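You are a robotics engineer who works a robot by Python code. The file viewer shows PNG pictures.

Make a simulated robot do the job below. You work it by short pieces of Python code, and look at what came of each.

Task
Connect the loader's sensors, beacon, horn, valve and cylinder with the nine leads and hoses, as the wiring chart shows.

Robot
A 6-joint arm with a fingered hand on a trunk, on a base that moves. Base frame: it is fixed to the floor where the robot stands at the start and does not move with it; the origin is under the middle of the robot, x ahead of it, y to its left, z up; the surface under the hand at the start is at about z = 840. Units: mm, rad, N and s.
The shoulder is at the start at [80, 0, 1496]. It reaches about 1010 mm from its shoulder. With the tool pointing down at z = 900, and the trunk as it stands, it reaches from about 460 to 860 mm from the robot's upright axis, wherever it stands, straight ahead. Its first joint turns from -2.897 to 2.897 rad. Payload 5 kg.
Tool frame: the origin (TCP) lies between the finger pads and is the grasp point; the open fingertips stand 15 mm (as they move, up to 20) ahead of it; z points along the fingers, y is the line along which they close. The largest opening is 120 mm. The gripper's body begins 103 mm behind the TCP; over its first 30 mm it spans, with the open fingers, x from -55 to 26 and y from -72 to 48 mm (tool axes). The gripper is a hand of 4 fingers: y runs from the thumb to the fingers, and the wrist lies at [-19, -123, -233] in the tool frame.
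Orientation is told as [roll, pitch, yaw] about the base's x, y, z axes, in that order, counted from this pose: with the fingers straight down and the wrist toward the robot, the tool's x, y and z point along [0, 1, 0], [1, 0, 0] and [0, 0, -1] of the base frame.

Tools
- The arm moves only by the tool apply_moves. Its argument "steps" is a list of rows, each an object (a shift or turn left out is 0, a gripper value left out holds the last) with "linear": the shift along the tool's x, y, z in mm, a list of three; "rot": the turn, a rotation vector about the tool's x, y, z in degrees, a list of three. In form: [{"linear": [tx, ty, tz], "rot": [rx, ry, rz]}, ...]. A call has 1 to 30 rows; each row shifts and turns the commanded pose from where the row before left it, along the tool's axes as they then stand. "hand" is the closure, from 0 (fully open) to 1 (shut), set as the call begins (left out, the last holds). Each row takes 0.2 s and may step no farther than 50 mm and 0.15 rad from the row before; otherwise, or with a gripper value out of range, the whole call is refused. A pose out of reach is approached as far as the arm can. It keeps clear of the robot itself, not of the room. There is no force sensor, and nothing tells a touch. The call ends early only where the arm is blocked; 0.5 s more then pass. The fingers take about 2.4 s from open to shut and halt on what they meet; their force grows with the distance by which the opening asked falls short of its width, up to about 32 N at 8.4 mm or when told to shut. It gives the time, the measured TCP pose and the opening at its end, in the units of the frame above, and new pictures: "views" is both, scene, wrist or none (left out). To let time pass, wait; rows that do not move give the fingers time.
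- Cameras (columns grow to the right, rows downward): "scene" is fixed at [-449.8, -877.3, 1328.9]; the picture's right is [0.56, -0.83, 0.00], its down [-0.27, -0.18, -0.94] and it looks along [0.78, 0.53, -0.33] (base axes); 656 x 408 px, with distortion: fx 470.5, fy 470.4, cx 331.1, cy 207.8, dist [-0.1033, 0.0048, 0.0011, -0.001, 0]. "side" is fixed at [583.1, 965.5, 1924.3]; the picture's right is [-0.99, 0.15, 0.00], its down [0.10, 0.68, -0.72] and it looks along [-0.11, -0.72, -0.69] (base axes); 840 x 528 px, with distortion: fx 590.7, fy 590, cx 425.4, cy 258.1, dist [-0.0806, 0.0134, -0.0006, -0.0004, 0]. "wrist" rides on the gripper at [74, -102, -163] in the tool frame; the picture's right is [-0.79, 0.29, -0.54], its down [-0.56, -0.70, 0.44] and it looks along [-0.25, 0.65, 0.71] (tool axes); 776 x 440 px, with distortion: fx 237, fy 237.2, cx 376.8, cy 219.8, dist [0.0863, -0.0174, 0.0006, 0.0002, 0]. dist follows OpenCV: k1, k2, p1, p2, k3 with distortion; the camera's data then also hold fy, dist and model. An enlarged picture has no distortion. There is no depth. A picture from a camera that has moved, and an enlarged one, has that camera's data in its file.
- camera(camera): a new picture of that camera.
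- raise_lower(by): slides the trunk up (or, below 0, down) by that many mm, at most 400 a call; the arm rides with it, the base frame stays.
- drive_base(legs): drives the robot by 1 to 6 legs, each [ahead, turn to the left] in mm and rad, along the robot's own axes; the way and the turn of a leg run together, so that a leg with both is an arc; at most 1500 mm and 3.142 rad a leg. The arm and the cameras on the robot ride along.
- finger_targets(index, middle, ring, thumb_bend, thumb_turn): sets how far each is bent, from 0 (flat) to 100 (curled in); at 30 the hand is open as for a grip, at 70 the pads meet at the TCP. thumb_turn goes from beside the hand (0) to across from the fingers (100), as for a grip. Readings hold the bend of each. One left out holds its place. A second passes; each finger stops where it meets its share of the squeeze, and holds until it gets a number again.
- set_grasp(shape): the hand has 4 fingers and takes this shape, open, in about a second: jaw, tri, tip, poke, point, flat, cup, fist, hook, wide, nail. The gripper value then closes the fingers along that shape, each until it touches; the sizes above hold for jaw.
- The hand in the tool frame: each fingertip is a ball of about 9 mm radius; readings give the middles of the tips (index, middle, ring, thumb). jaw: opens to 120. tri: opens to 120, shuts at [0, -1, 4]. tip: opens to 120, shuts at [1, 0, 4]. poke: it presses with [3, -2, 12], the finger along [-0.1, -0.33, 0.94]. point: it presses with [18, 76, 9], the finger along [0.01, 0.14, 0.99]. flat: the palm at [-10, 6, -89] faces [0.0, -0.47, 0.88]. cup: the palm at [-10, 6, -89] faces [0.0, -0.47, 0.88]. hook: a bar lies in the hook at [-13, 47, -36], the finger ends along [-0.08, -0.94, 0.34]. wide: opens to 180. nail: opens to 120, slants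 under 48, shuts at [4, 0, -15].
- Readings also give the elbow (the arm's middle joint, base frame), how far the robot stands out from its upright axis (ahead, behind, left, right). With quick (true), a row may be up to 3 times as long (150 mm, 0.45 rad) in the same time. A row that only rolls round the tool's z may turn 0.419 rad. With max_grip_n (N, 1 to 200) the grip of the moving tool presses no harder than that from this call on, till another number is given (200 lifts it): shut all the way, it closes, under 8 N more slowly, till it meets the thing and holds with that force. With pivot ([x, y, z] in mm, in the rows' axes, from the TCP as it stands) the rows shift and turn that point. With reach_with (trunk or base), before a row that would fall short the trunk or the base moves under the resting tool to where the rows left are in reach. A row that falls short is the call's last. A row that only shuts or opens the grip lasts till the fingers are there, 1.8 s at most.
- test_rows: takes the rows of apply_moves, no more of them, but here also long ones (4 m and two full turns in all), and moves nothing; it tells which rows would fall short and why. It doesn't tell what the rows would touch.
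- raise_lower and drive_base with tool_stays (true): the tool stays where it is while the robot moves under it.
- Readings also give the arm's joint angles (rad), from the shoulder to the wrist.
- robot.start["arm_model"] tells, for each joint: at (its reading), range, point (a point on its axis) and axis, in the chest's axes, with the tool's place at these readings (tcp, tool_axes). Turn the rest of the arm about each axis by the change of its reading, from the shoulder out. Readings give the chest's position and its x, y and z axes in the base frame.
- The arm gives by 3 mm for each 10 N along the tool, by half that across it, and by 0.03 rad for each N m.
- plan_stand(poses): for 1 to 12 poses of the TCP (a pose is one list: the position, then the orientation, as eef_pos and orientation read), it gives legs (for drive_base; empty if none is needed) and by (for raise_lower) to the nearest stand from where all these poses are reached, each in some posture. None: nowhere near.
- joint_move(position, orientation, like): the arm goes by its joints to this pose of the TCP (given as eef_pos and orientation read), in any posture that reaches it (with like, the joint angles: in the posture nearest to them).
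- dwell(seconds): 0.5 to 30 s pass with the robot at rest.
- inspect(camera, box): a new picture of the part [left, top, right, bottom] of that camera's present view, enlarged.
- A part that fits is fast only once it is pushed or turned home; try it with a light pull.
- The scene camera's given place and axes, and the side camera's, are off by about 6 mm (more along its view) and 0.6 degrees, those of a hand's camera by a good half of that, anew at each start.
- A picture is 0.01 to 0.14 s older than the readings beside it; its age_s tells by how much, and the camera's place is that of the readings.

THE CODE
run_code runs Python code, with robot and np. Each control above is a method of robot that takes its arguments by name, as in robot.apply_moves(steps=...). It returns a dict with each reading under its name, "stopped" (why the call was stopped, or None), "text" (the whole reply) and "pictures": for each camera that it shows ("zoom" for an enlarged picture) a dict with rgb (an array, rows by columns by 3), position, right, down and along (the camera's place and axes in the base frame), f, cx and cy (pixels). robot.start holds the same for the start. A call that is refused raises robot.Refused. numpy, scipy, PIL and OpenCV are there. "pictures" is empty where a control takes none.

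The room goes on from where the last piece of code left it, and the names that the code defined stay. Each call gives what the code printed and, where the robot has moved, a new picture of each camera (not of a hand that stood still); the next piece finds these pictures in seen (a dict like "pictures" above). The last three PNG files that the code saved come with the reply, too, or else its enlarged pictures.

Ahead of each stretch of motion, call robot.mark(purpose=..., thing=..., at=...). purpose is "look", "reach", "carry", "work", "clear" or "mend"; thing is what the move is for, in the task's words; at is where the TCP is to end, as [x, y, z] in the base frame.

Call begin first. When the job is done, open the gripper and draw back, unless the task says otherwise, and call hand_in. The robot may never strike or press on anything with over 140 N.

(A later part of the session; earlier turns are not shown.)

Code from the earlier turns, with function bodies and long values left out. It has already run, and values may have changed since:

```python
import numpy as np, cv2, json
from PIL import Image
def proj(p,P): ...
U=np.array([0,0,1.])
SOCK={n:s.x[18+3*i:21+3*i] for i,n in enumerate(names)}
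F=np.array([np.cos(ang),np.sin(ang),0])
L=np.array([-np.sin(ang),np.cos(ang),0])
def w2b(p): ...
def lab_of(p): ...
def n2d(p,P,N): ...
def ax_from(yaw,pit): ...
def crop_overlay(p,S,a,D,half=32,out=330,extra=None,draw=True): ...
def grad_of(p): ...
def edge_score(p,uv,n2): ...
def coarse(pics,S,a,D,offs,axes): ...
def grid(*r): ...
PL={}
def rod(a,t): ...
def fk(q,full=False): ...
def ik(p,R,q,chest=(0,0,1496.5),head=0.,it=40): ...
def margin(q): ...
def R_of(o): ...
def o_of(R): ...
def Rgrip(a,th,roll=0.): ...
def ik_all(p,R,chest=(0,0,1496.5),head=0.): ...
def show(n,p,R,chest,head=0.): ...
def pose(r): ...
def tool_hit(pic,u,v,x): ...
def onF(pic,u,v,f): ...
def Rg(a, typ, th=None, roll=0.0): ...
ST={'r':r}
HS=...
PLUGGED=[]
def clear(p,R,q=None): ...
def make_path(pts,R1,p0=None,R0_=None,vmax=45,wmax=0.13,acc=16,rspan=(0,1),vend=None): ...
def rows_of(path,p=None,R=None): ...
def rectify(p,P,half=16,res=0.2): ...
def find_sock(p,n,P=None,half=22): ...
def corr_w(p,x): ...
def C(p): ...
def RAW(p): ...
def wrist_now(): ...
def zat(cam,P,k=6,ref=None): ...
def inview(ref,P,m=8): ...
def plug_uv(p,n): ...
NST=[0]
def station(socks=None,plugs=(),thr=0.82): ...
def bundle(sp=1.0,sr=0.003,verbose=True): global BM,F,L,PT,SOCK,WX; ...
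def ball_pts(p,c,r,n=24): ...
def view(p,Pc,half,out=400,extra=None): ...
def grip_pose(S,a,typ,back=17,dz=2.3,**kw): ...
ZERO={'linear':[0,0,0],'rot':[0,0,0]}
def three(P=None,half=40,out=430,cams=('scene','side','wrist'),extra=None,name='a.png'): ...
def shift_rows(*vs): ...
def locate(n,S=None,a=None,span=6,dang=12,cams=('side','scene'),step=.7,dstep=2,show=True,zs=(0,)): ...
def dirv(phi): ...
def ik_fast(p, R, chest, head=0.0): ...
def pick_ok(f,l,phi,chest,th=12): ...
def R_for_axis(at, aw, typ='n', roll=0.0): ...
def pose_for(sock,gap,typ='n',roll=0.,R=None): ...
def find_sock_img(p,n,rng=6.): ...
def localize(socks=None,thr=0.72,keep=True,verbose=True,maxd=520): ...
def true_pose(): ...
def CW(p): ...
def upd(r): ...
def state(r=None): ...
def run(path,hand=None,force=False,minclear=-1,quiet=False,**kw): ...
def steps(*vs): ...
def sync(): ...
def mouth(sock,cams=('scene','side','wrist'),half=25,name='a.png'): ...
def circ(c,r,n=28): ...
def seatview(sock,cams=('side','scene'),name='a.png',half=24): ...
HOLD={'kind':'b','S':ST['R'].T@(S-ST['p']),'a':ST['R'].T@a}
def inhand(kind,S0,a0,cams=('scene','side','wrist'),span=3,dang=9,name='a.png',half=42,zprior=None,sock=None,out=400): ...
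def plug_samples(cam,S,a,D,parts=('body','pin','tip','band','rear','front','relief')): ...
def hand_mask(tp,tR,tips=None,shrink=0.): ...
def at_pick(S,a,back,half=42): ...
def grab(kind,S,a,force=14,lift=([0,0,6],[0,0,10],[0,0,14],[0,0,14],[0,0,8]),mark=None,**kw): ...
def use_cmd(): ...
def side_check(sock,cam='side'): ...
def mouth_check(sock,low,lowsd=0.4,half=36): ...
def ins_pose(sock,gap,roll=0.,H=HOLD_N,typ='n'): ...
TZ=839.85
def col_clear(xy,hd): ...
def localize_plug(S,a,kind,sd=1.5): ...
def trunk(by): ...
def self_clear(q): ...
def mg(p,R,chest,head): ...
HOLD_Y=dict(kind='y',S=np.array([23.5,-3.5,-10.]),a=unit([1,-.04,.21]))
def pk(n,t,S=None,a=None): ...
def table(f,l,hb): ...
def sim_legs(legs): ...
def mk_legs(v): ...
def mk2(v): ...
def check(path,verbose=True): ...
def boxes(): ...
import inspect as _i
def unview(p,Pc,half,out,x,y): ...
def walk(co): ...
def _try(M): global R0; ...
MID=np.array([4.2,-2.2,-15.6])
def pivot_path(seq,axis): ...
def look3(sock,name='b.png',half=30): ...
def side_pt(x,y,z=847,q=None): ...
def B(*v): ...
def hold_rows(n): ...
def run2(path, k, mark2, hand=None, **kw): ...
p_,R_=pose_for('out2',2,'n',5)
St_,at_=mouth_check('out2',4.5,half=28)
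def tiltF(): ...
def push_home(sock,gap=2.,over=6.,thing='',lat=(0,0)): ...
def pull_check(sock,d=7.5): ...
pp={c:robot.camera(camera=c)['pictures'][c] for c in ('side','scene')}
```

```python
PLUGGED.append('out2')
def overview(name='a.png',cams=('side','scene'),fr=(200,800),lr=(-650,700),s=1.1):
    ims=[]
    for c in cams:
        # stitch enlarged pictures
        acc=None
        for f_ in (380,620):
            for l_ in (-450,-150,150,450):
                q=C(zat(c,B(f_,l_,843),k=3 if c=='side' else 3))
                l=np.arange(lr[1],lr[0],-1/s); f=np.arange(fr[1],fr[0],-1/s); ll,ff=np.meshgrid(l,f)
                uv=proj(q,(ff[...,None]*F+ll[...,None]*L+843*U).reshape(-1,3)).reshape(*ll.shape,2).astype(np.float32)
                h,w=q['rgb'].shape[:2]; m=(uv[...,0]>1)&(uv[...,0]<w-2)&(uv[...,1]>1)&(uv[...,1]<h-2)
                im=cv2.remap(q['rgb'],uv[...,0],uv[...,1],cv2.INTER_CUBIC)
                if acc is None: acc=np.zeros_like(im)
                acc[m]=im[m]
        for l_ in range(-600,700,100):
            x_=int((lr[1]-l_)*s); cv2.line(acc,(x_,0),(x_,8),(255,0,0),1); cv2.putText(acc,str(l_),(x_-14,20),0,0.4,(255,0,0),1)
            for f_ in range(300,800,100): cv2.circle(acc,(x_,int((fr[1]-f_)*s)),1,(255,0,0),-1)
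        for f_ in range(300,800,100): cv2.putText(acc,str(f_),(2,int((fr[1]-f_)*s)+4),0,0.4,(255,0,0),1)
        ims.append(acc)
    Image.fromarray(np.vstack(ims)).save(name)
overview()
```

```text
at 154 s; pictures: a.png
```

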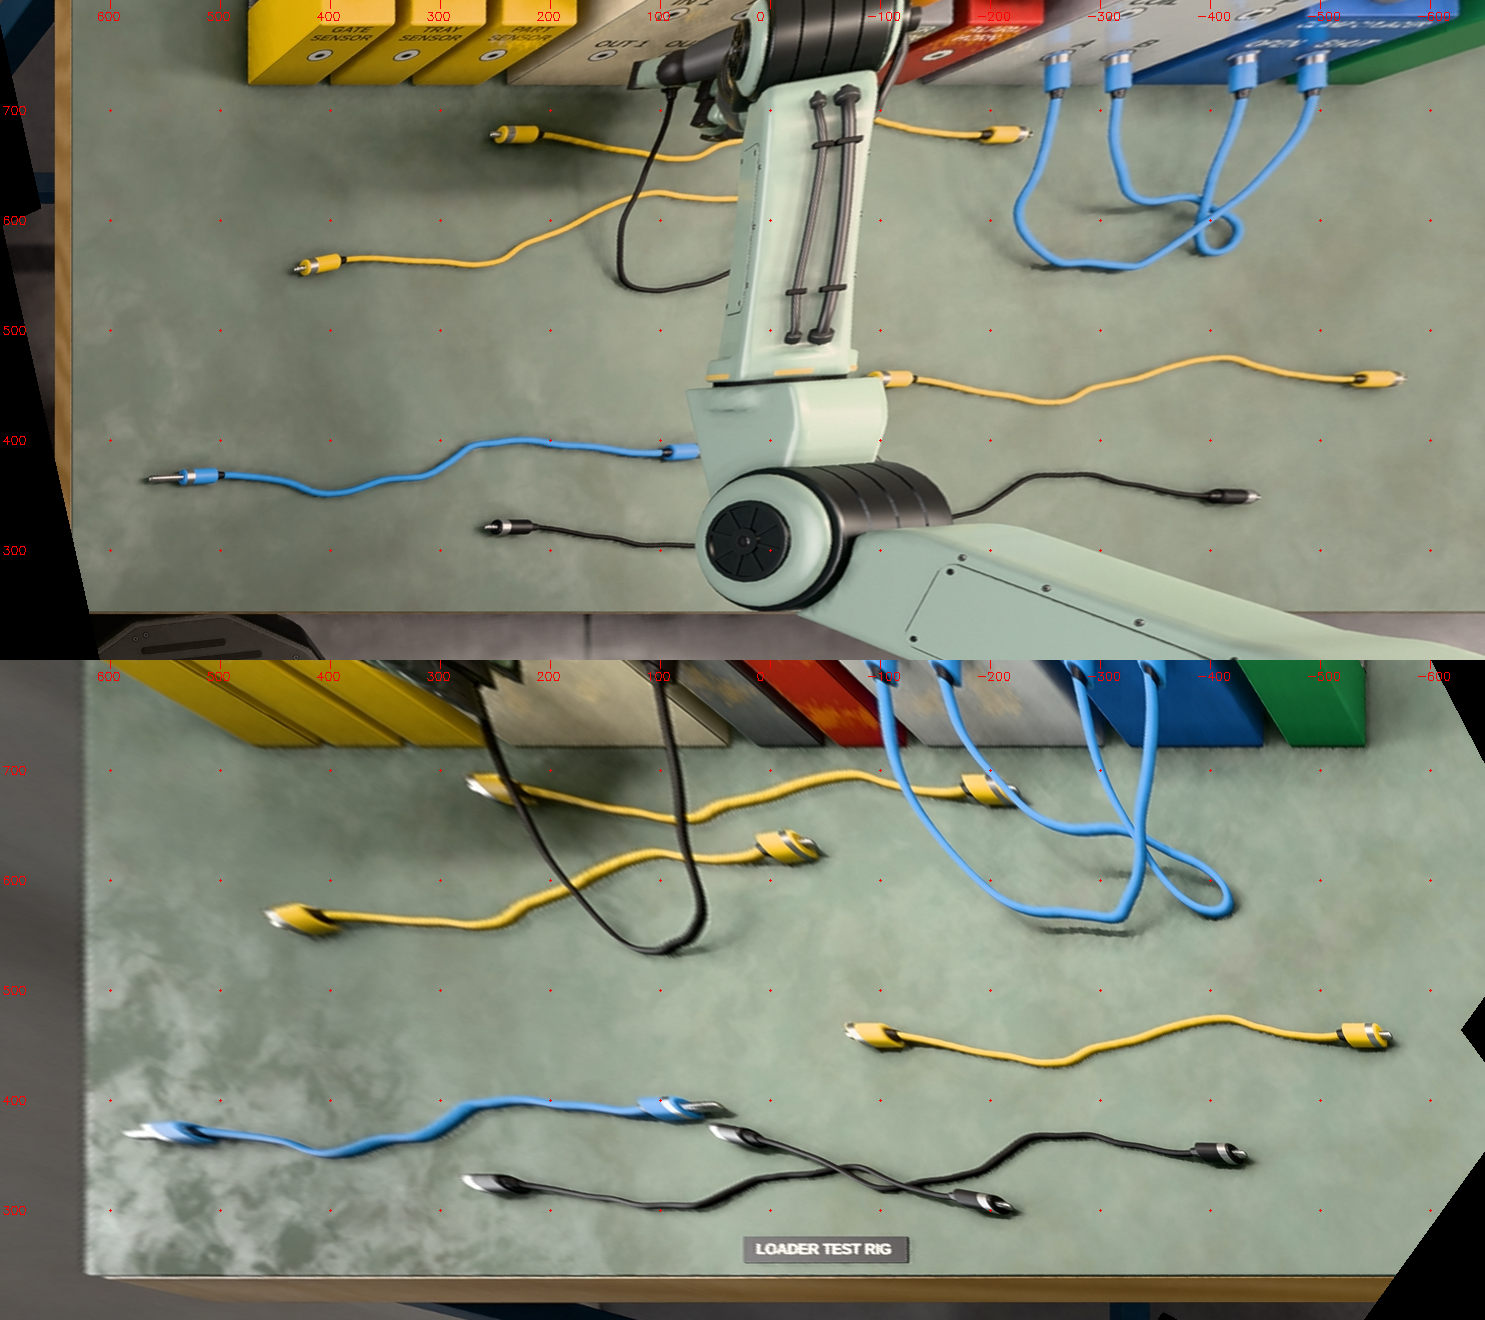

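```python
q1=C(zat('scene',B(330,-95,843),k=6))
Image.fromarray(view(q1,B(330,-95,843),90,900)[200:700]).save('a.png')
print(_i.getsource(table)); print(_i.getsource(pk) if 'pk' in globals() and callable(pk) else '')
def feas(f,l,phi,typ='n',chests=range(1340,1561,20),th=14,roll=2.5,head=None,cxy=None):
    gp,gR=grip_pose(B(f,l,TZ+7),dirv(phi),typ,back=19.5,dz=3,th=th,roll=roll)
    c=ST['chest'][:2] if cxy is None else cxy
    return ' '.join('%d:%.2f'%(z,mg(gp,gR,np.r_[c,z],ST['head'] if head is None else head)) for z in chests)
for n in ('K3R','K2R','K3L','K2L'):
    S,a=PL[n]; b=w2b(S); phi=np.degrees(np.arctan2(a@L,a@F)); print(n,b.round(0),round(phi),feas(b[0],b[1],phi))
```

```text
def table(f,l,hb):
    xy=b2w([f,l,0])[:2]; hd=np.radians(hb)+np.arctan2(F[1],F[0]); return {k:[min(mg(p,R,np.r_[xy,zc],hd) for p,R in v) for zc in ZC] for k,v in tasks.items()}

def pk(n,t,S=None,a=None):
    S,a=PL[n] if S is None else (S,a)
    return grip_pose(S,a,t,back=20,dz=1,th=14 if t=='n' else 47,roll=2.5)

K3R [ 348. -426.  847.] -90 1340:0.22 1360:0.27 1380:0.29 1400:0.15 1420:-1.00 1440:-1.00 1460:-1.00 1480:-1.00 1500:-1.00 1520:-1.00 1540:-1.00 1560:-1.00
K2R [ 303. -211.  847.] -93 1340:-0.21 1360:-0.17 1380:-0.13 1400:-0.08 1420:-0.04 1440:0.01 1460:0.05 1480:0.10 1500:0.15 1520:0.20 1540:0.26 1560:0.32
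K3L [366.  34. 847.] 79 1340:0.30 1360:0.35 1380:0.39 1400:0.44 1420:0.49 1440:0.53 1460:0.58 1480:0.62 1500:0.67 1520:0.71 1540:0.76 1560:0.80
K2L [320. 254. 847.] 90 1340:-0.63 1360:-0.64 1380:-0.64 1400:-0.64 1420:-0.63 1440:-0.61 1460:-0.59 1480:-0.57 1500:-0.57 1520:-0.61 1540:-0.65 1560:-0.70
at 154 s; pictures: a.png
```

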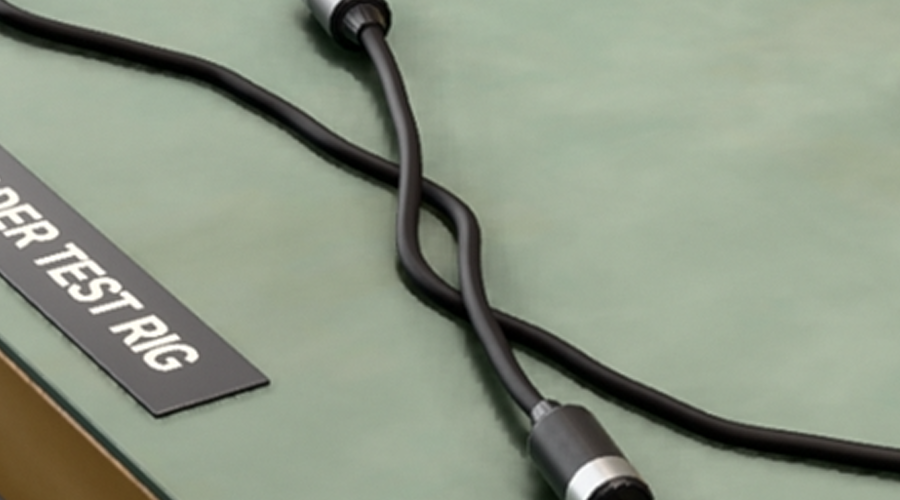

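```python
S_,a_=locate('Y1L',cams=('side',))
for th in (8,12,16):
  for roll in (0,3,6):
    R_=Rg(F,'n',th=th,roll=roll); G_=B(695,w2b(S_)[1]-15,852.5); p_=G_-R_@MID
    q_=ik_fast(p_,R_,ST['chest'],ST['head']); hs=w2b(HS[:,:3]@R_.T+p_)
    print(th,roll,round(mg(p_,R_,ST['chest'],ST['head']),2),clear(p_,R_,q_)[:4],(hs[9:13,2]-HS[9:13,3]).round(0))
```

```text
Y1L score 4.13 S [676.2 248.9 846.9] dir 90.0 pitch 0.3 rms 0.44 [65]
8 0 0.4 [(3.0, 'table', 'itip'), (3.3, 'stalk', 'cam'), (12.9, 'hub', 'iPIP'), (20.4, 'sens', 'tIP')] [858. 865. 864. 863.]
8 3 0.4 [(-2.8, 'stalk', 'cam'), (3.1, 'table', 'ttip'), (12.9, 'hub', 'iPIP'), (20.4, 'sens', 'tIP')] [859. 867. 863. 864.]
8 6 0.4 [(-9.3, 'stalk', 'cam'), (1.3, 'table', 'tIP'), (12.9, 'hub', 'iPIP'), (20.4, 'sens', 'tIP')] [859. 869. 862. 865.]
12 0 0.44 [(3.1, 'table', 'itip'), (9.5, 'stalk', 'cam'), (15.2, 'hub', 'iPIP'), (20.7, 'sens', 'tIP')] [857. 863. 860. 859.]
12 3 0.44 [(3.0, 'table', 'ttip'), (4.0, 'stalk', 'cam'), (15.2, 'hub', 'iPIP'), (20.7, 'sens', 'tIP')] [857. 865. 860. 861.]
12 6 0.44 [(-1.4, 'stalk', 'cam'), (1.1, 'table', 'tIP'), (15.2, 'hub', 'iPIP'), (20.7, 'sens', 'tIP')] [858. 867. 859. 862.]
16 0 0.48 [(3.1, 'table', 'itip'), (17.0, 'hub', 'iDIP'), (17.7, 'stalk', 'cam'), (21.0, 'sens', 'tIP')] [856. 862. 857. 856.]
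16 3 0.48 [(2.8, 'table', 'ttip'), (13.1, 'stalk', 'cam'), (17.0, 'hub', 'iDIP'), (21.0, 'sens', 'tIP')] [856. 864. 856. 857.]
16 6 0.48 [(0.9, 'table', 'tIP'), (8.7, 'stalk', 'cam'), (17.0, 'hub', 'iDIP'), (21.0, 'sens', 'tIP')] [856. 866. 856. 859.]
at 154 s; pictures: loc.png
```

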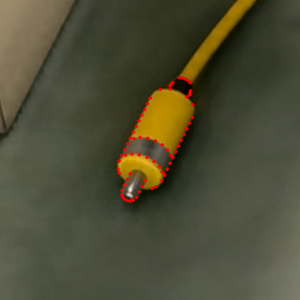

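```python
Rk=Rg(F,'n',th=16,roll=1)
def tcp(G,R): return np.asarray(G)-R@MID
print('pinch now',w2b(ST['p']+ST['R']@MID).round(1))
robot.mark(purpose='clear',thing='black lead plug in HUB OUT 2',at=tcp(B(690,165,930),Rk).tolist())
p1=hold_rows(2)+make_path([tcp(B(*g),Rk) for g in ((698,141,915),(689,168,931),(690,218,914),(696,234,884),(696,234,853.5))],Rk,vend=8,vmax=30,acc=12)
print(check(p1))
run(p1[:6],hand=0.82,max_grip_n=14,minclear=-3,quiet=True)
robot.mark(purpose='reach',thing='yellow lead plug lying close to the hub',at=p1[-1][0].tolist())
run(p1[6:],minclear=-3,quiet=True)
three(P=B(685,234,850),half=45);
```

```text
pinch now [701.5 134.1 899.1]
11 rows; ik True margin 0.33 maxdq 0.10 self 165 clear [(0.2, 'plug_out2', 'ttip'), (4.5, 'table', 'itip'), (11.2, 'hub', 'tIP'), (16.3, 'stalk', 'cam')] qend [-0.17  0.38  1.18 -0.71 -1.52  1.97]
(np.True_, [(0.2, 'plug_out2', 'ttip'), (4.5, 'table', 'itip'), (11.2, 'hub', 'tIP'), (16.3, 'stalk', 'cam')])
t 156.9 cmd b [687.3 194.4 908.8] read-cmd [1.  0.  0.6] [-0.   -0.24 -0.45] open 24.2 tips [4.4, 21.1, -15.1] [2.5, -21.4, -15.9] chest 1458.3 tilt [0.0005, 0.0] stopped None
t 158.4 cmd b [696.3 231.5 837.4] read-cmd [2.9 0.2 1.7] [ 0.43 -0.22 -0.41] open 24.2 tips [4.4, 21.1, -15.1] [2.5, -21.4, -15.9] chest 1458.4 tilt [-0.0001, -0.0001] stopped None
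at 158 s; pictures: scene, wrist, side, a.png
```

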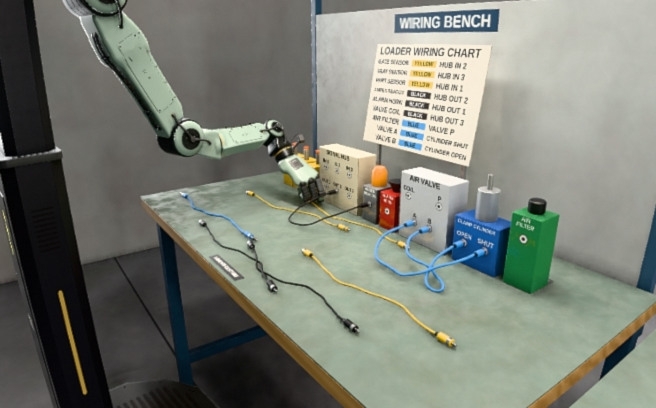

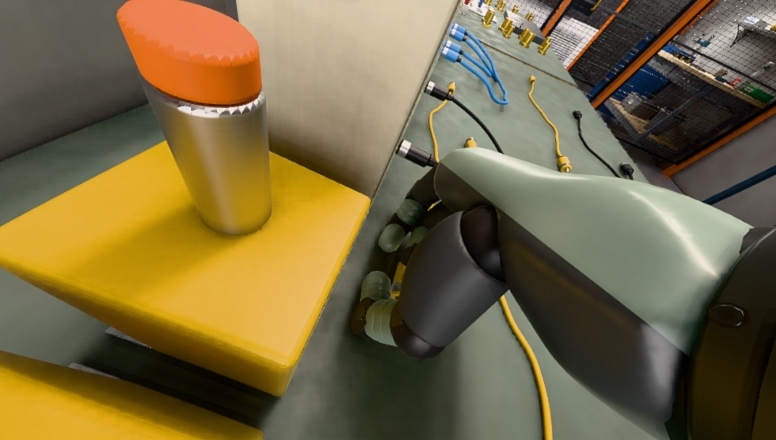

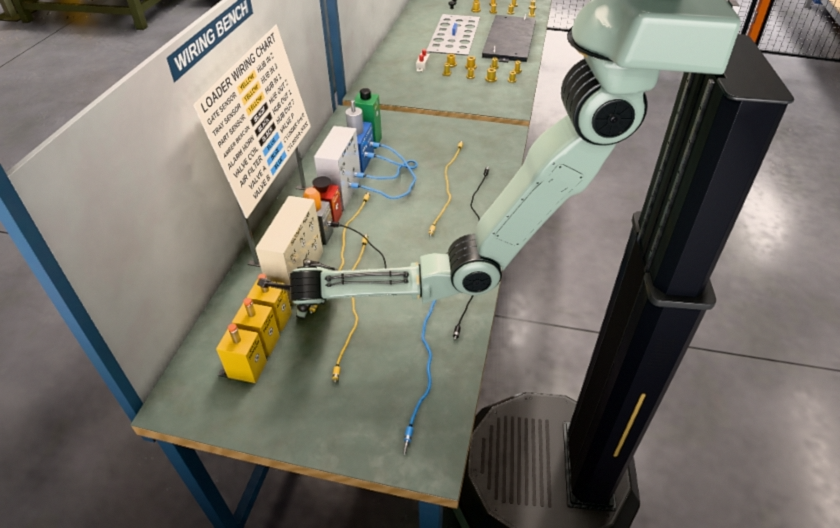

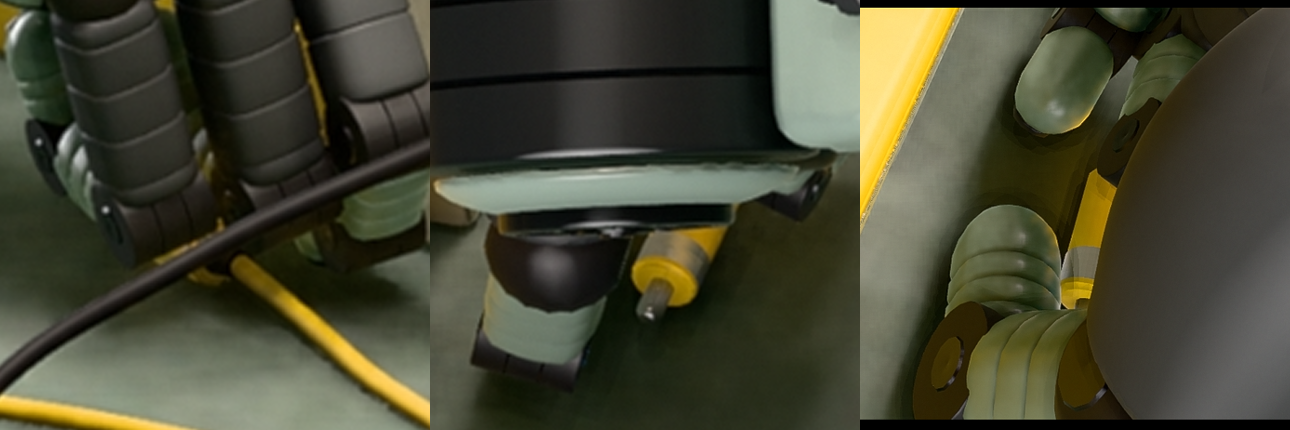

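```python
robot.mark(purpose='work',thing='yellow lead plug, drawn away from the hub',at=(ST['p']-F*41).tolist())
run(make_path([ST['p']-F*41-L*3-U*0.5],ST['R'],vmax=10,acc=5),minclear=-3,quiet=True)
three(P=B(655,234,850),half=45);
```

```text
t 160.0 cmd b [655.3 228.5 836.9] read-cmd [ 1.6 -0.5  0.8] [ 0.43 -0.22 -0.41] open 21.2 tips [3.8, 17.2, -16.7] [2.6, -19.0, -17.7] chest 1458.3 tilt [0.0001, 0.0] stopped None
at 160 s; pictures: scene, wrist, side, a.png
```

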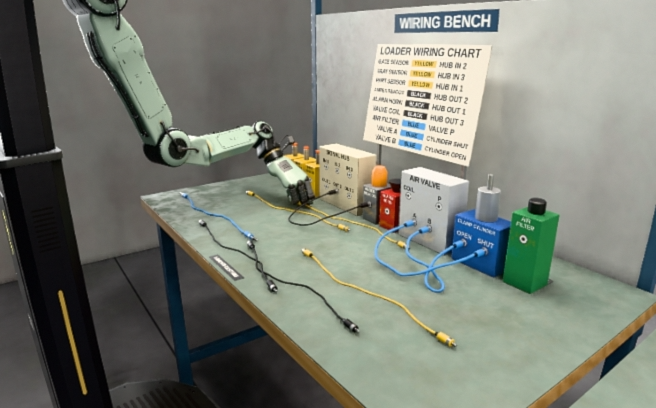

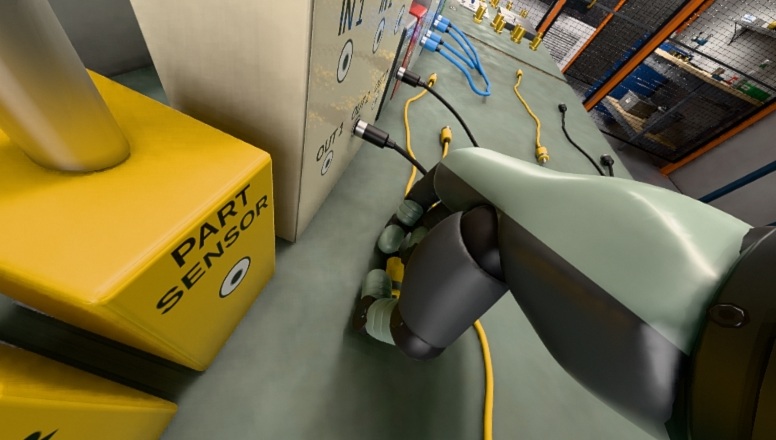

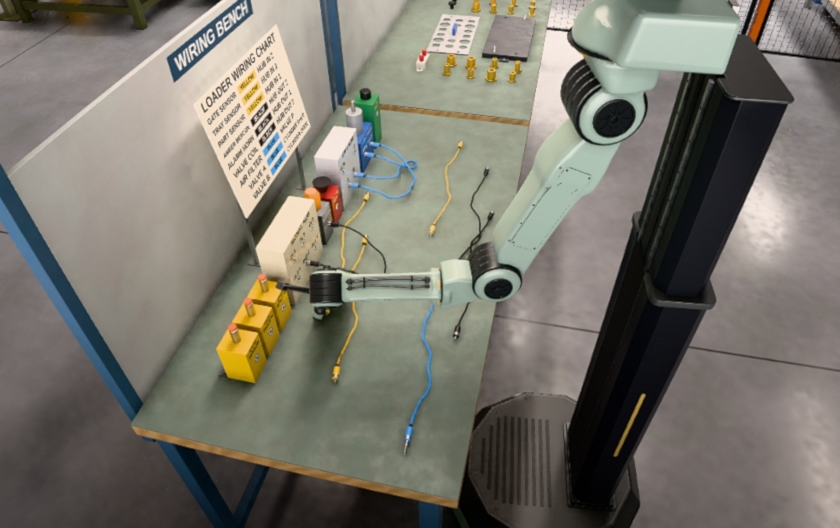

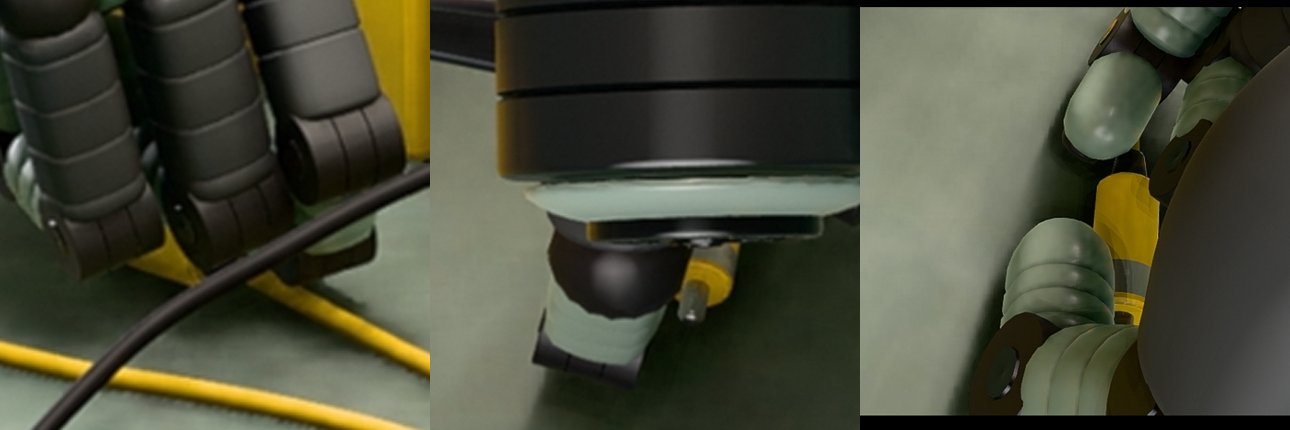

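```python
S_,a_=locate('K2R')
def sock_feas(sock,roll=5,chests=range(1340,1561,20),H=None,cxy=None,head=None):
    out=[]
    c=ST['chest'][:2] if cxy is None else cxy; hd=ST['head'] if head is None else head
    for z in chests:
        out.append('%d:%.2f'%(z,min(mg(*ins_pose(sock,g,roll,H=H or HOLD_Y),np.r_[c,z],hd) for g in (30,-16))))
    return ' '.join(out)
for s in ('horn','out1','coil','out3','in3','in2','in1','part','tray','gate'): print(s,sock_feas(s,15 if s=='out3' else 5))
for th in (8,14,22):
  for roll in (0,2.5): print(th,roll,feas(*w2b(S_)[:2],np.degrees(np.arctan2(a_@L,a_@F)),th=th,roll=roll,chests=range(1460,1561,20)))
```

```text
K2R score 6.51 S [ 301.9 -215.   846.8] dir -98.1 pitch -3.6 rms 0.7 [57, 65]
horn 1340:0.34 1360:0.39 1380:0.44 1400:0.48 1420:0.53 1440:0.58 1460:0.63 1480:0.68 1500:0.65 1520:0.57 1540:0.48 1560:0.36
out1 1340:0.04 1360:0.09 1380:0.13 1400:0.17 1420:0.22 1440:0.26 1460:0.31 1480:0.36 1500:0.41 1520:0.46 1540:0.51 1560:0.55
coil 1340:0.30 1360:0.34 1380:0.39 1400:0.43 1420:0.48 1440:0.53 1460:0.57 1480:0.62 1500:0.67 1520:0.63 1540:0.56 1560:0.47
out3 1340:0.10 1360:0.15 1380:0.20 1400:0.25 1420:0.30 1440:0.35 1460:0.40 1480:0.45 1500:0.51 1520:0.56 1540:0.62 1560:0.64
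in3 1340:0.02 1360:0.06 1380:0.10 1400:0.14 1420:0.19 1440:0.23 1460:0.28 1480:0.32 1500:0.37 1520:0.42 1540:0.47 1560:0.52
in2 1340:-0.04 1360:0.00 1380:0.04 1400:0.09 1420:0.13 1440:0.17 1460:0.22 1480:0.26 1500:0.31 1520:0.36 1540:0.40 1560:0.45
in1 1340:-0.09 1360:-0.05 1380:-0.01 1400:0.03 1420:0.08 1440:0.12 1460:0.16 1480:0.21 1500:0.25 1520:0.30 1540:0.35 1560:0.39
part 1340:-0.02 1360:0.02 1380:0.06 1400:0.10 1420:0.15 1440:0.19 1460:0.24 1480:0.29 1500:0.34 1520:0.39 1540:0.44 1560:0.39
tray 1340:-0.05 1360:-0.01 1380:0.03 1400:0.07 1420:0.12 1440:0.16 1460:0.21 1480:0.26 1500:0.31 1520:0.37 1540:0.26 1560:-1.00
gate 1340:-0.05 1360:-0.01 1380:0.03 1400:0.08 1420:0.12 1440:0.17 1460:0.22 1480:0.28 1500:0.13 1520:-1.00 1540:-1.00 1560:-1.00
8 0 1460:-0.01 1480:0.04 1500:0.10 1520:0.15 1540:0.21 1560:0.28
8 2.5 1460:-0.02 1480:0.03 1500:0.08 1520:0.14 1540:0.21 1560:0.27
14 0 1460:0.03 1480:0.08 1500:0.14 1520:0.19 1540:0.25 1560:0.31
14 2.5 1460:0.02 1480:0.07 1500:0.12 1520:0.18 1540:0.24 1560:0.30
22 0 1460:0.09 1480:0.14 1500:0.19 1520:0.24 1540:0.30 1560:0.28
22 2.5 1460:0.08 1480:0.12 1500:0.17 1520:0.23 1540:0.28 1560:0.27
at 160 s; pictures: loc.png
```

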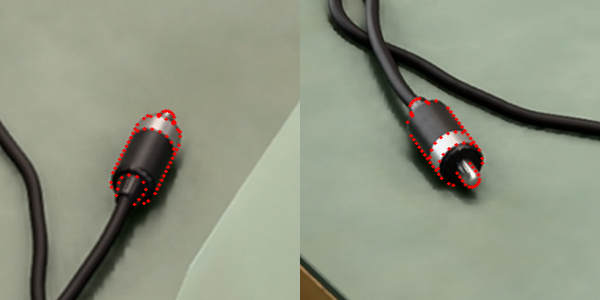

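```python
gp,gR=grip_pose(S_,a_,'n',back=19.5,dz=3,th=15,roll=1.2); gb=w2b(gp)
robot.mark(purpose='reach',thing='right plug of the black lead for ALARM HORN',at=gp.tolist())
run(steps([1.5,0,3],[1,0,8],[0,0,6]),minclear=-3,quiet=True)
trunk(76)
path=make_path([B(560,110,985),B(410,-110,965),gp+U*60+F*8,gp+U*22],gR,rspan=(0.0,0.92),vend=10)
print(check(path))
```

```text
t 161.2 cmd b [657.8 228.5 853.9] read-cmd [2.5 1.2 1. ] [ 0.43 -0.22 -0.41] open 22.3 tips [3.6, 20.5, -15.4] [2.3, -20.9, -17.1] chest 1458.3 tilt [0.0001, 0.0] stopped None
t 162.7 cmd b [657.8 228.5 929.9] read-cmd [ 1.6 -0.1 -1. ] [ 0.43 -0.1  -0.41] open 22.4 tips [3.6, 20.5, -15.4] [2.3, -20.9, -17.1] chest 1533.6 tilt [0.0002, -0.0001] stopped None
19 rows; ik True margin -0.10 maxdq 0.10 self 125 clear [(22.8, 'table', 'ttip'), (62.0, 'hub', 'iDIP'), (65.3, 'sens', 'tIP'), (65.5, 'plug_out2', 'iDIP')] qend [ 0.91  0.28  1.17 -0.6  -1.84  2.52]
(np.False_, [(22.8, 'table', 'ttip'), (62.0, 'hub', 'iDIP'), (65.3, 'sens', 'tIP'), (65.5, 'plug_out2', 'iDIP')])
at 163 s; pictures: scene, wrist, side
```

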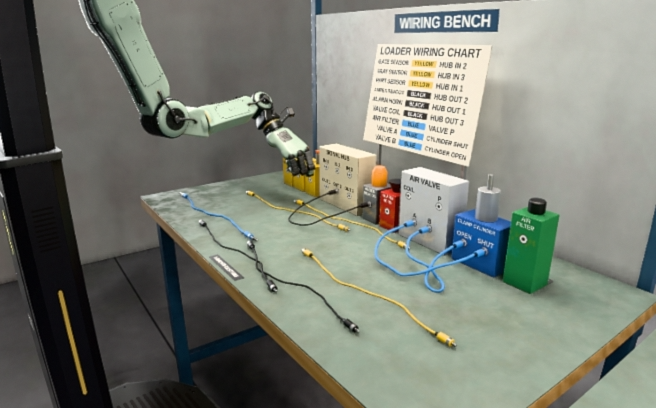

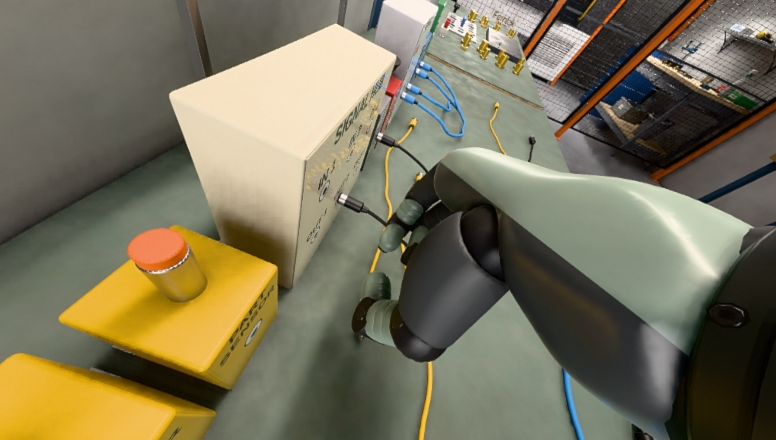

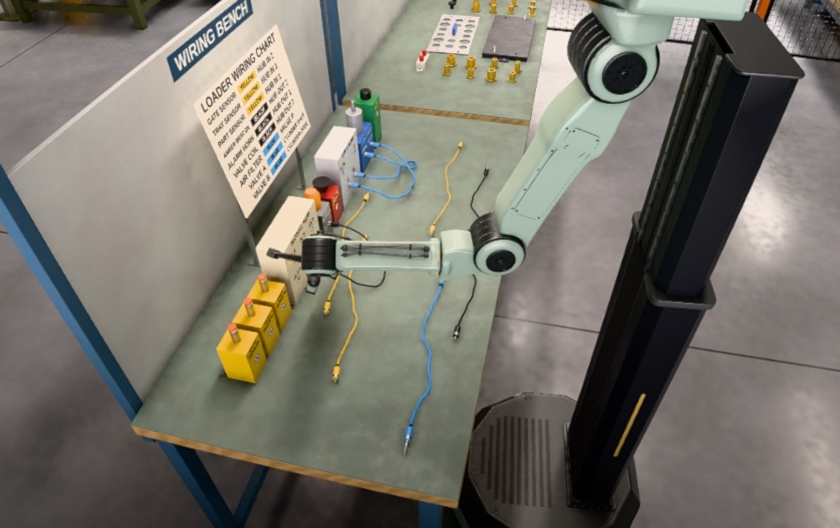

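```python
def margins(path):
    q=ST['q'].copy(); out=[]
    for p,R in path:
        q,ok=ik(p,R,q,ST['chest'],ST['head']); m=margin(q); out.append((int(m.argmin()),round(float(m.min()),2)))
    return out
for via,rs in (([B(560,100,930),B(410,-120,905)],(0.,0.92)),([B(570,70,930),B(440,-150,905)],(0.,0.92)),([B(570,70,930),B(440,-150,905)],(0.15,0.95)),([B(580,60,930),B(450,-170,905)],(0.,0.8))):
    path=make_path(via+[gp+U*45+F*12,gp+U*22],gR,rspan=rs,vend=10); print(check(path)[0],margins(path))
```

```text
19 rows; ik True margin 0.02 maxdq 0.09 self 125 clear [(22.8, 'table', 'ttip'), (61.0, 'plug_out2', 'iDIP'), (62.2, 'hub', 'iDIP'), (64.7, 'sens', 'tIP')] qend [ 0.91  0.28  1.17 -0.6  -1.84  2.52]
False [(4, 0.38), (4, 0.36), (4, 0.31), (4, 0.26), (4, 0.21), (4, 0.16), (4, 0.13), (4, 0.1), (4, 0.07), (4, 0.05), (4, 0.04), (4, 0.03), (4, 0.02), (4, 0.02), (4, 0.04), (4, 0.07), (4, 0.11), (4, 0.15), (4, 0.17)]
19 rows; ik True margin 0.06 maxdq 0.08 self 125 clear [(22.8, 'table', 'ttip'), (59.6, 'plug_out2', 'iDIP'), (60.6, 'hub', 'iDIP'), (63.2, 'sens', 'tIP')] qend [ 0.91  0.28  1.17 -0.6  -1.84  2.52]
True [(4, 0.39), (4, 0.37), (4, 0.33), (4, 0.29), (4, 0.24), (4, 0.2), (4, 0.17), (4, 0.15), (4, 0.14), (4, 0.13), (4, 0.12), (4, 0.11), (4, 0.09), (4, 0.07), (4, 0.06), (4, 0.07), (4, 0.11), (4, 0.15), (4, 0.17)]
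20 rows; ik True margin 0.09 maxdq 0.09 self 117 clear [(22.8, 'table', 'ttip'), (59.3, 'plug_out2', 'iDIP'), (59.9, 'hub', 'iDIP'), (64.1, 'sens', 'tIP')] qend [ 0.91  0.28  1.17 -0.6  -1.84  2.52]
True [(4, 0.4), (4, 0.41), (4, 0.44), (4, 0.43), (4, 0.39), (4, 0.35), (4, 0.32), (4, 0.29), (4, 0.26), (4, 0.24), (4, 0.21), (4, 0.19), (4, 0.16), (4, 0.13), (4, 0.1), (4, 0.09), (4, 0.09), (4, 0.11), (4, 0.15), (4, 0.17)]
20 rows; ik True margin 0.06 maxdq 0.12 self 125 clear [(22.8, 'table', 'ttip'), (59.0, 'plug_out2', 'iDIP'), (59.9, 'hub', 'iDIP'), (62.2, 'sens', 'tIP')] qend [ 0.91  0.28  1.17 -0.6  -1.84  2.52]
True [(4, 0.39), (4, 0.37), (4, 0.32), (4, 0.28), (4, 0.23), (4, 0.19), (4, 0.15), (4, 0.12), (4, 0.11), (4, 0.09), (4, 0.09), (4, 0.09), (4, 0.09), (4, 0.09), (4, 0.06), (4, 0.06), (4, 0.08), (4, 0.11), (4, 0.15), (4, 0.17)]
at 163 s; pictures: none, as the robot has not moved
```

```python
path=make_path([B(570,70,928),B(440,-150,900),gp+U*42+F*12,gp+U*20],gR,rspan=(0.15,0.95),vend=10)
run(path,hand=0.79)
wrist_now(); im=localize_plug(S_,a_,'k'); 
tp,tR=true_pose(); print('true-cmd',w2b(tp-ST['p']).round(2)); 
def tips_rel(S,a):
    tp,tR=true_pose(); ft=np.array(ST['r']['fingertips'])[[0,3]]@tR.T+tp; d=ft-S; n=np.cross(U,a)
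    print('tips rel plug (back,left,up):',np.c_[-d@a,d@n,d[:,2]].round(1).tolist()); return ft
ft=tips_rel(S_,a_)
ims=[im]
for c in ('scene','side'):
    q=C(zat(c,S_)); ims.append(view(q,S_-a_*15+U*10,45,400,np.vstack([ball_pts(q,f_,9) for f_ in ft])))
Image.fromarray(np.hstack(ims)).save('a.png')
```

```text
20 rows; ik True margin 0.10 maxdq 0.09 self 117 clear [(20.8, 'table', 'ttip'), (59.3, 'plug_out2', 'iDIP'), (59.9, 'hub', 'iDIP'), (64.1, 'sens', 'tIP')] qend [ 0.91  0.28  1.16 -0.6  -1.84  2.53]
t 167.1 cmd b [ 302.7 -195.6  853.7] read-cmd [-0.5  2.2 -2.6] [ 0.13 -0.6  -0.26] open 25.9 tips [4.1, 22.0, -14.5] [3.2, -22.5, -17.5] chest 1533.6 tilt [0.0001, -0.0003] stopped None
plug seen off by [ 0.81 -0.04  0.98] rms 0.94 [53]
true-cmd [-1.41  2.25 -3.33]
tips rel plug (back,left,up): [[21.2, -25.5, 18.9], [22.6, 19.1, 21.0]]
at 167 s; pictures: scene, wrist, side, a.png
```

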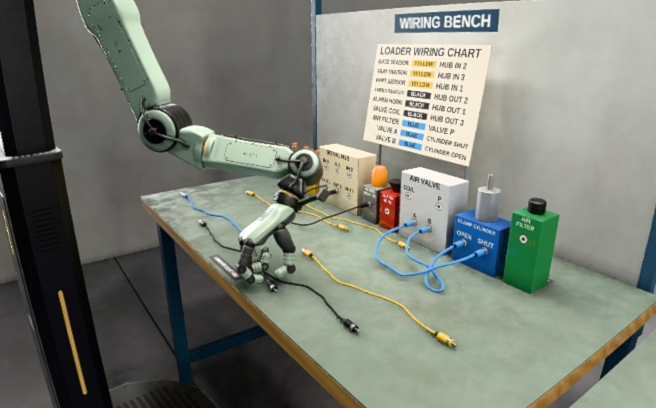

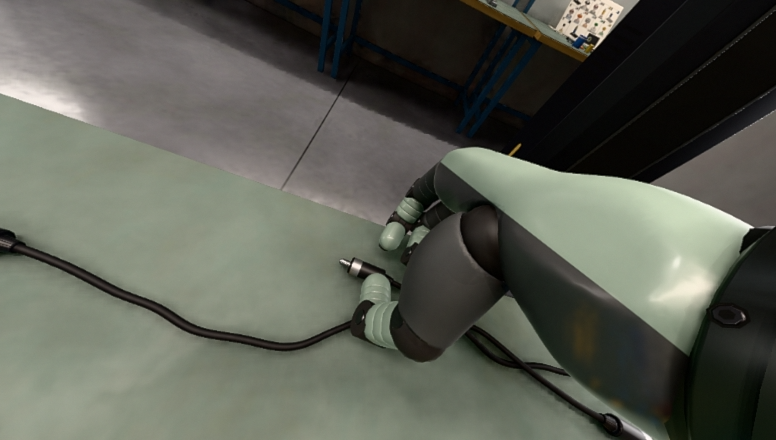

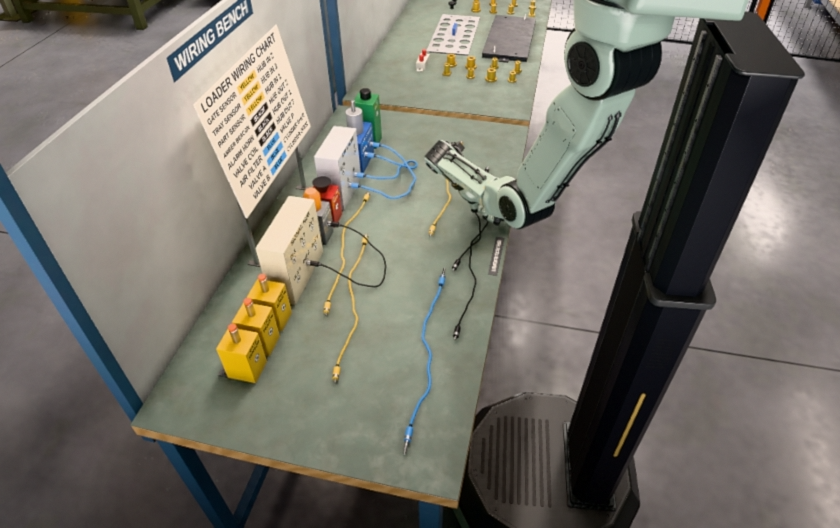

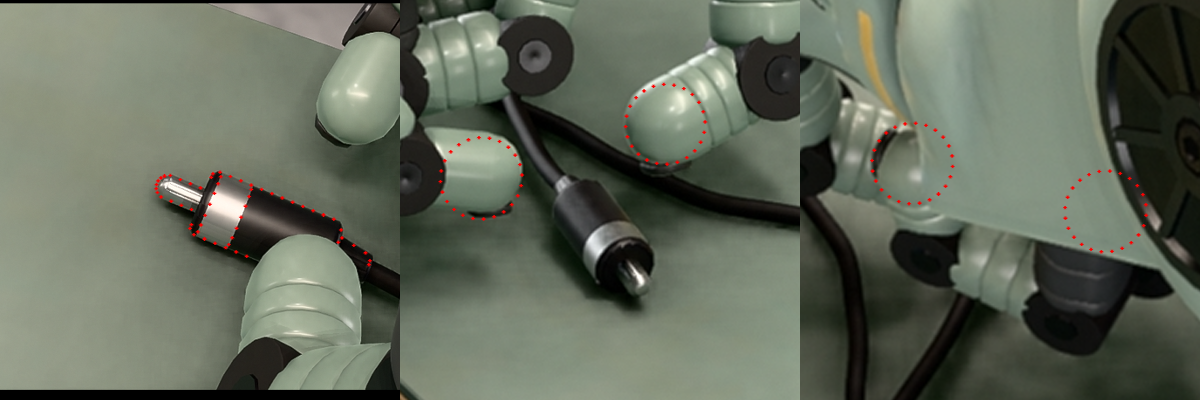

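```python
sync()
gp,gR=grip_pose(S_,a_,'n',back=19.5,dz=3,th=15,roll=3)
run(make_path([gp+U*8,gp],gR,acc=10,vend=6),minclear=-3,quiet=True)
def grab2(kind,S,a,force=14,lift=([0,0,6],[0,0,10],[0,0,14],[0,0,12]),mark=None,loc=True,**kw):
    # pose taken from the tracked command when no socket is in view
    HOLD.update(kind=kind,S=ST['R'].T@(S-ST['p']),a=ST['R'].T@a)
    r=upd(robot.apply_moves(steps=[ZERO]*5,hand=1.0,max_grip_n=force)); state()
    if r['opening']>11: print('NOT CLOSED'); three(P=S-a*12,out=400); return False
    if mark: robot.mark(**mark)
    run(steps(*lift),minclear=-8,quiet=True)
    ob={}
    if loc: Z_,ob=localize(thr=0.7)
    if len(ob)<2: use_cmd()
    kw.setdefault('zprior',(4.4,0.8))
    St,at,pics=inhand(kind,HOLD['S'],HOLD['a'],span=4,dang=12,**kw); HOLD['S'],HOLD['a']=St,at
    return True
ok=grab2('k',S_,a_,14,mark=dict(purpose='carry',thing='black lead plug to ALARM HORN',at=(SOCK['horn']-F*20).tolist()),loc=False,cams=('scene','wrist'))
```

```text
true-cmd [-1.41  2.25 -3.33] [ 0.07 -0.49 -0.26]
t 168.2 cmd b [ 302.2 -195.5  833.8] read-cmd [ 1.9 -0.4  2. ] [0.49 0.26 0.29] open 26.3 tips [4.1, 22.0, -14.5] [3.2, -22.5, -17.5] chest 1533.7 tilt [-0.0001, 0.0001] stopped None
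t 170.7 cmd b [ 302.2 -195.5  833.8] read-cmd [ 1.8 -0.3  1.6] [0.16 0.01 0.02] open 5.4 tips [6.0, 9.7, -13.5] [3.1, -15.6, -17.0] chest 1533.6 tilt [0.0, 0.0] stopped None
t 172.1 cmd b [ 302.2 -195.5  875.8] read-cmd [1.6 0.8 1.2] [0.19 0.18 0.13] open 4.9 tips [6.0, 9.7, -13.5] [3.1, -15.6, -17.0] chest 1533.6 tilt [0.0, -0.0002] stopped None
in hand: back 19.5 low 2.58 y -3.13 theta 14.8 yaw -7.7 rms 0.77 ['scene', 'wrist'] [45, 50] sd [0.04 0.04 0.06] [0.16 0.19]
at 172 s; pictures: scene, wrist, side, a.png
```

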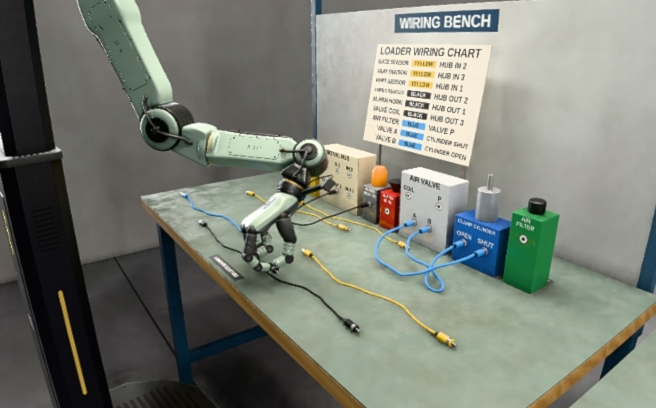

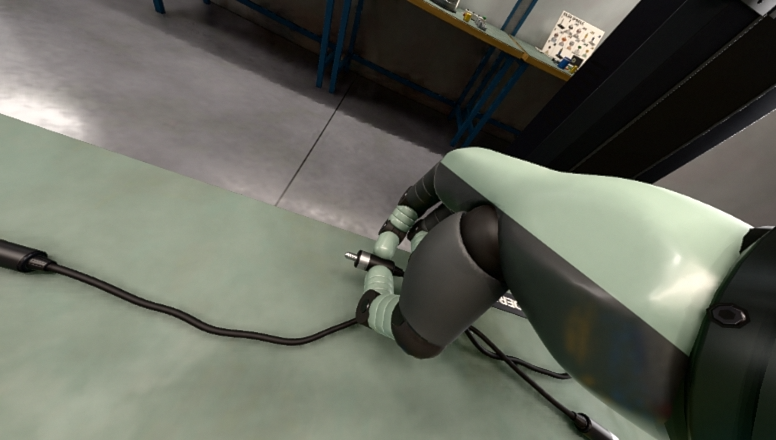

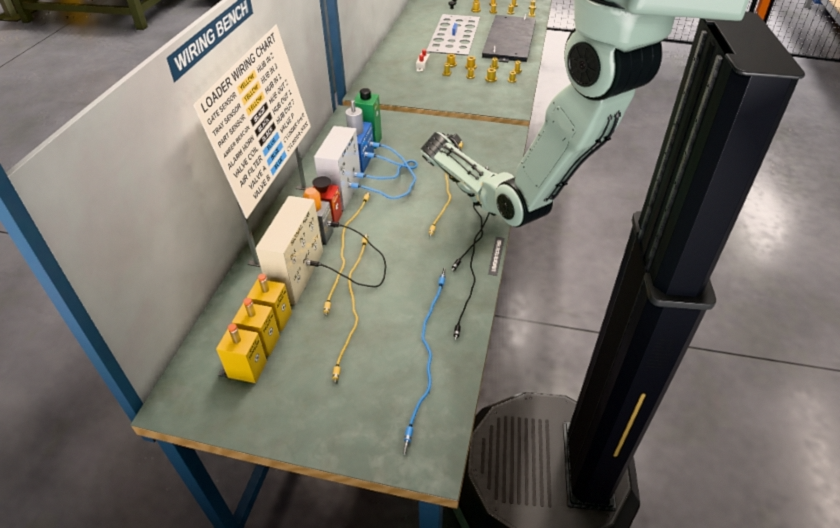

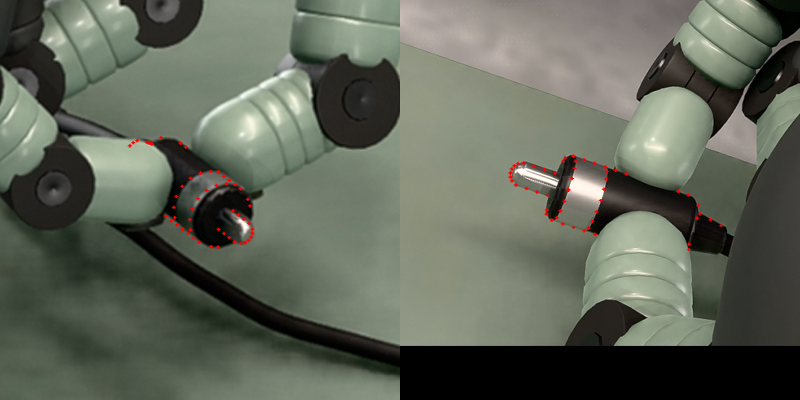

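```python
p_,R_=pose_for('horn',26,'n',4)
path=make_path([B(380,-190,905),B(480,-165,945),B(580,-118,935),p_-F*18+U*6,p_],R_,rspan=(0.05,0.85),vend=8,vmax=30)
print(check(path),margins(path)); print([w2b(p).round(0).tolist() for p,R in path])
```

```text
19 rows; ik True margin 0.08 maxdq 0.11 self 129 clear [(17.2, 'plug_beacon', 'tIP'), (41.9, 'bh', 'tIP'), (43.7, 'hub', 'cam'), (45.9, 'table', 'ttip')] qend [ 0.47  0.41  1.07 -0.56 -1.18  1.58]
(np.True_, [(17.2, 'plug_beacon', 'tIP'), (41.9, 'bh', 'tIP'), (43.7, 'hub', 'cam'), (45.9, 'table', 'ttip')]) [(4, 0.09), (4, 0.08), (4, 0.09), (4, 0.11), (4, 0.13), (4, 0.16), (4, 0.19), (4, 0.24), (4, 0.29), (4, 0.35), (4, 0.41), (4, 0.47), (4, 0.54), (4, 0.62), (4, 0.71), (4, 0.76), (4, 0.79), (4, 0.81), (4, 0.82)]
[[313.0, -195.0, 880.0], [336.0, -195.0, 888.0], [362.0, -193.0, 898.0], [387.0, -189.0, 908.0], [409.0, -184.0, 919.0], [429.0, -180.0, 930.0], [449.0, -175.0, 938.0], [467.0, -170.0, 944.0], [486.0, -163.0, 945.0], [505.0, -154.0, 944.0], [524.0, -144.0, 943.0], [545.0, -134.0, 940.0], [568.0, -123.0, 937.0], [593.0, -113.0, 930.0], [615.0, -105.0, 914.0], [634.0, -98.0, 897.0], [650.0, -93.0, 887.0], [662.0, -93.0, 883.0], [667.0, -93.0, 881.0]]
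at 172 s; pictures: none, as the robot has not moved
```

```python
run(path[:11],max_grip_n=22,quiet=True)
rest=path[11:]
overview(cams=('side','scene'),lr=(-500,600),s=1.0)
```

```text
t 174.9 cmd b [ 524.4 -144.4  942.8] read-cmd [0.9 0.3 0.8] [ 0.11  0.09 -0.09] open 2.7 tips [6.0, 9.7, -13.5] [1.9, -15.4, -15.5] chest 1533.6 tilt [-0.0001, -0.0001] stopped None
at 175 s; pictures: scene, wrist, side, a.png
```

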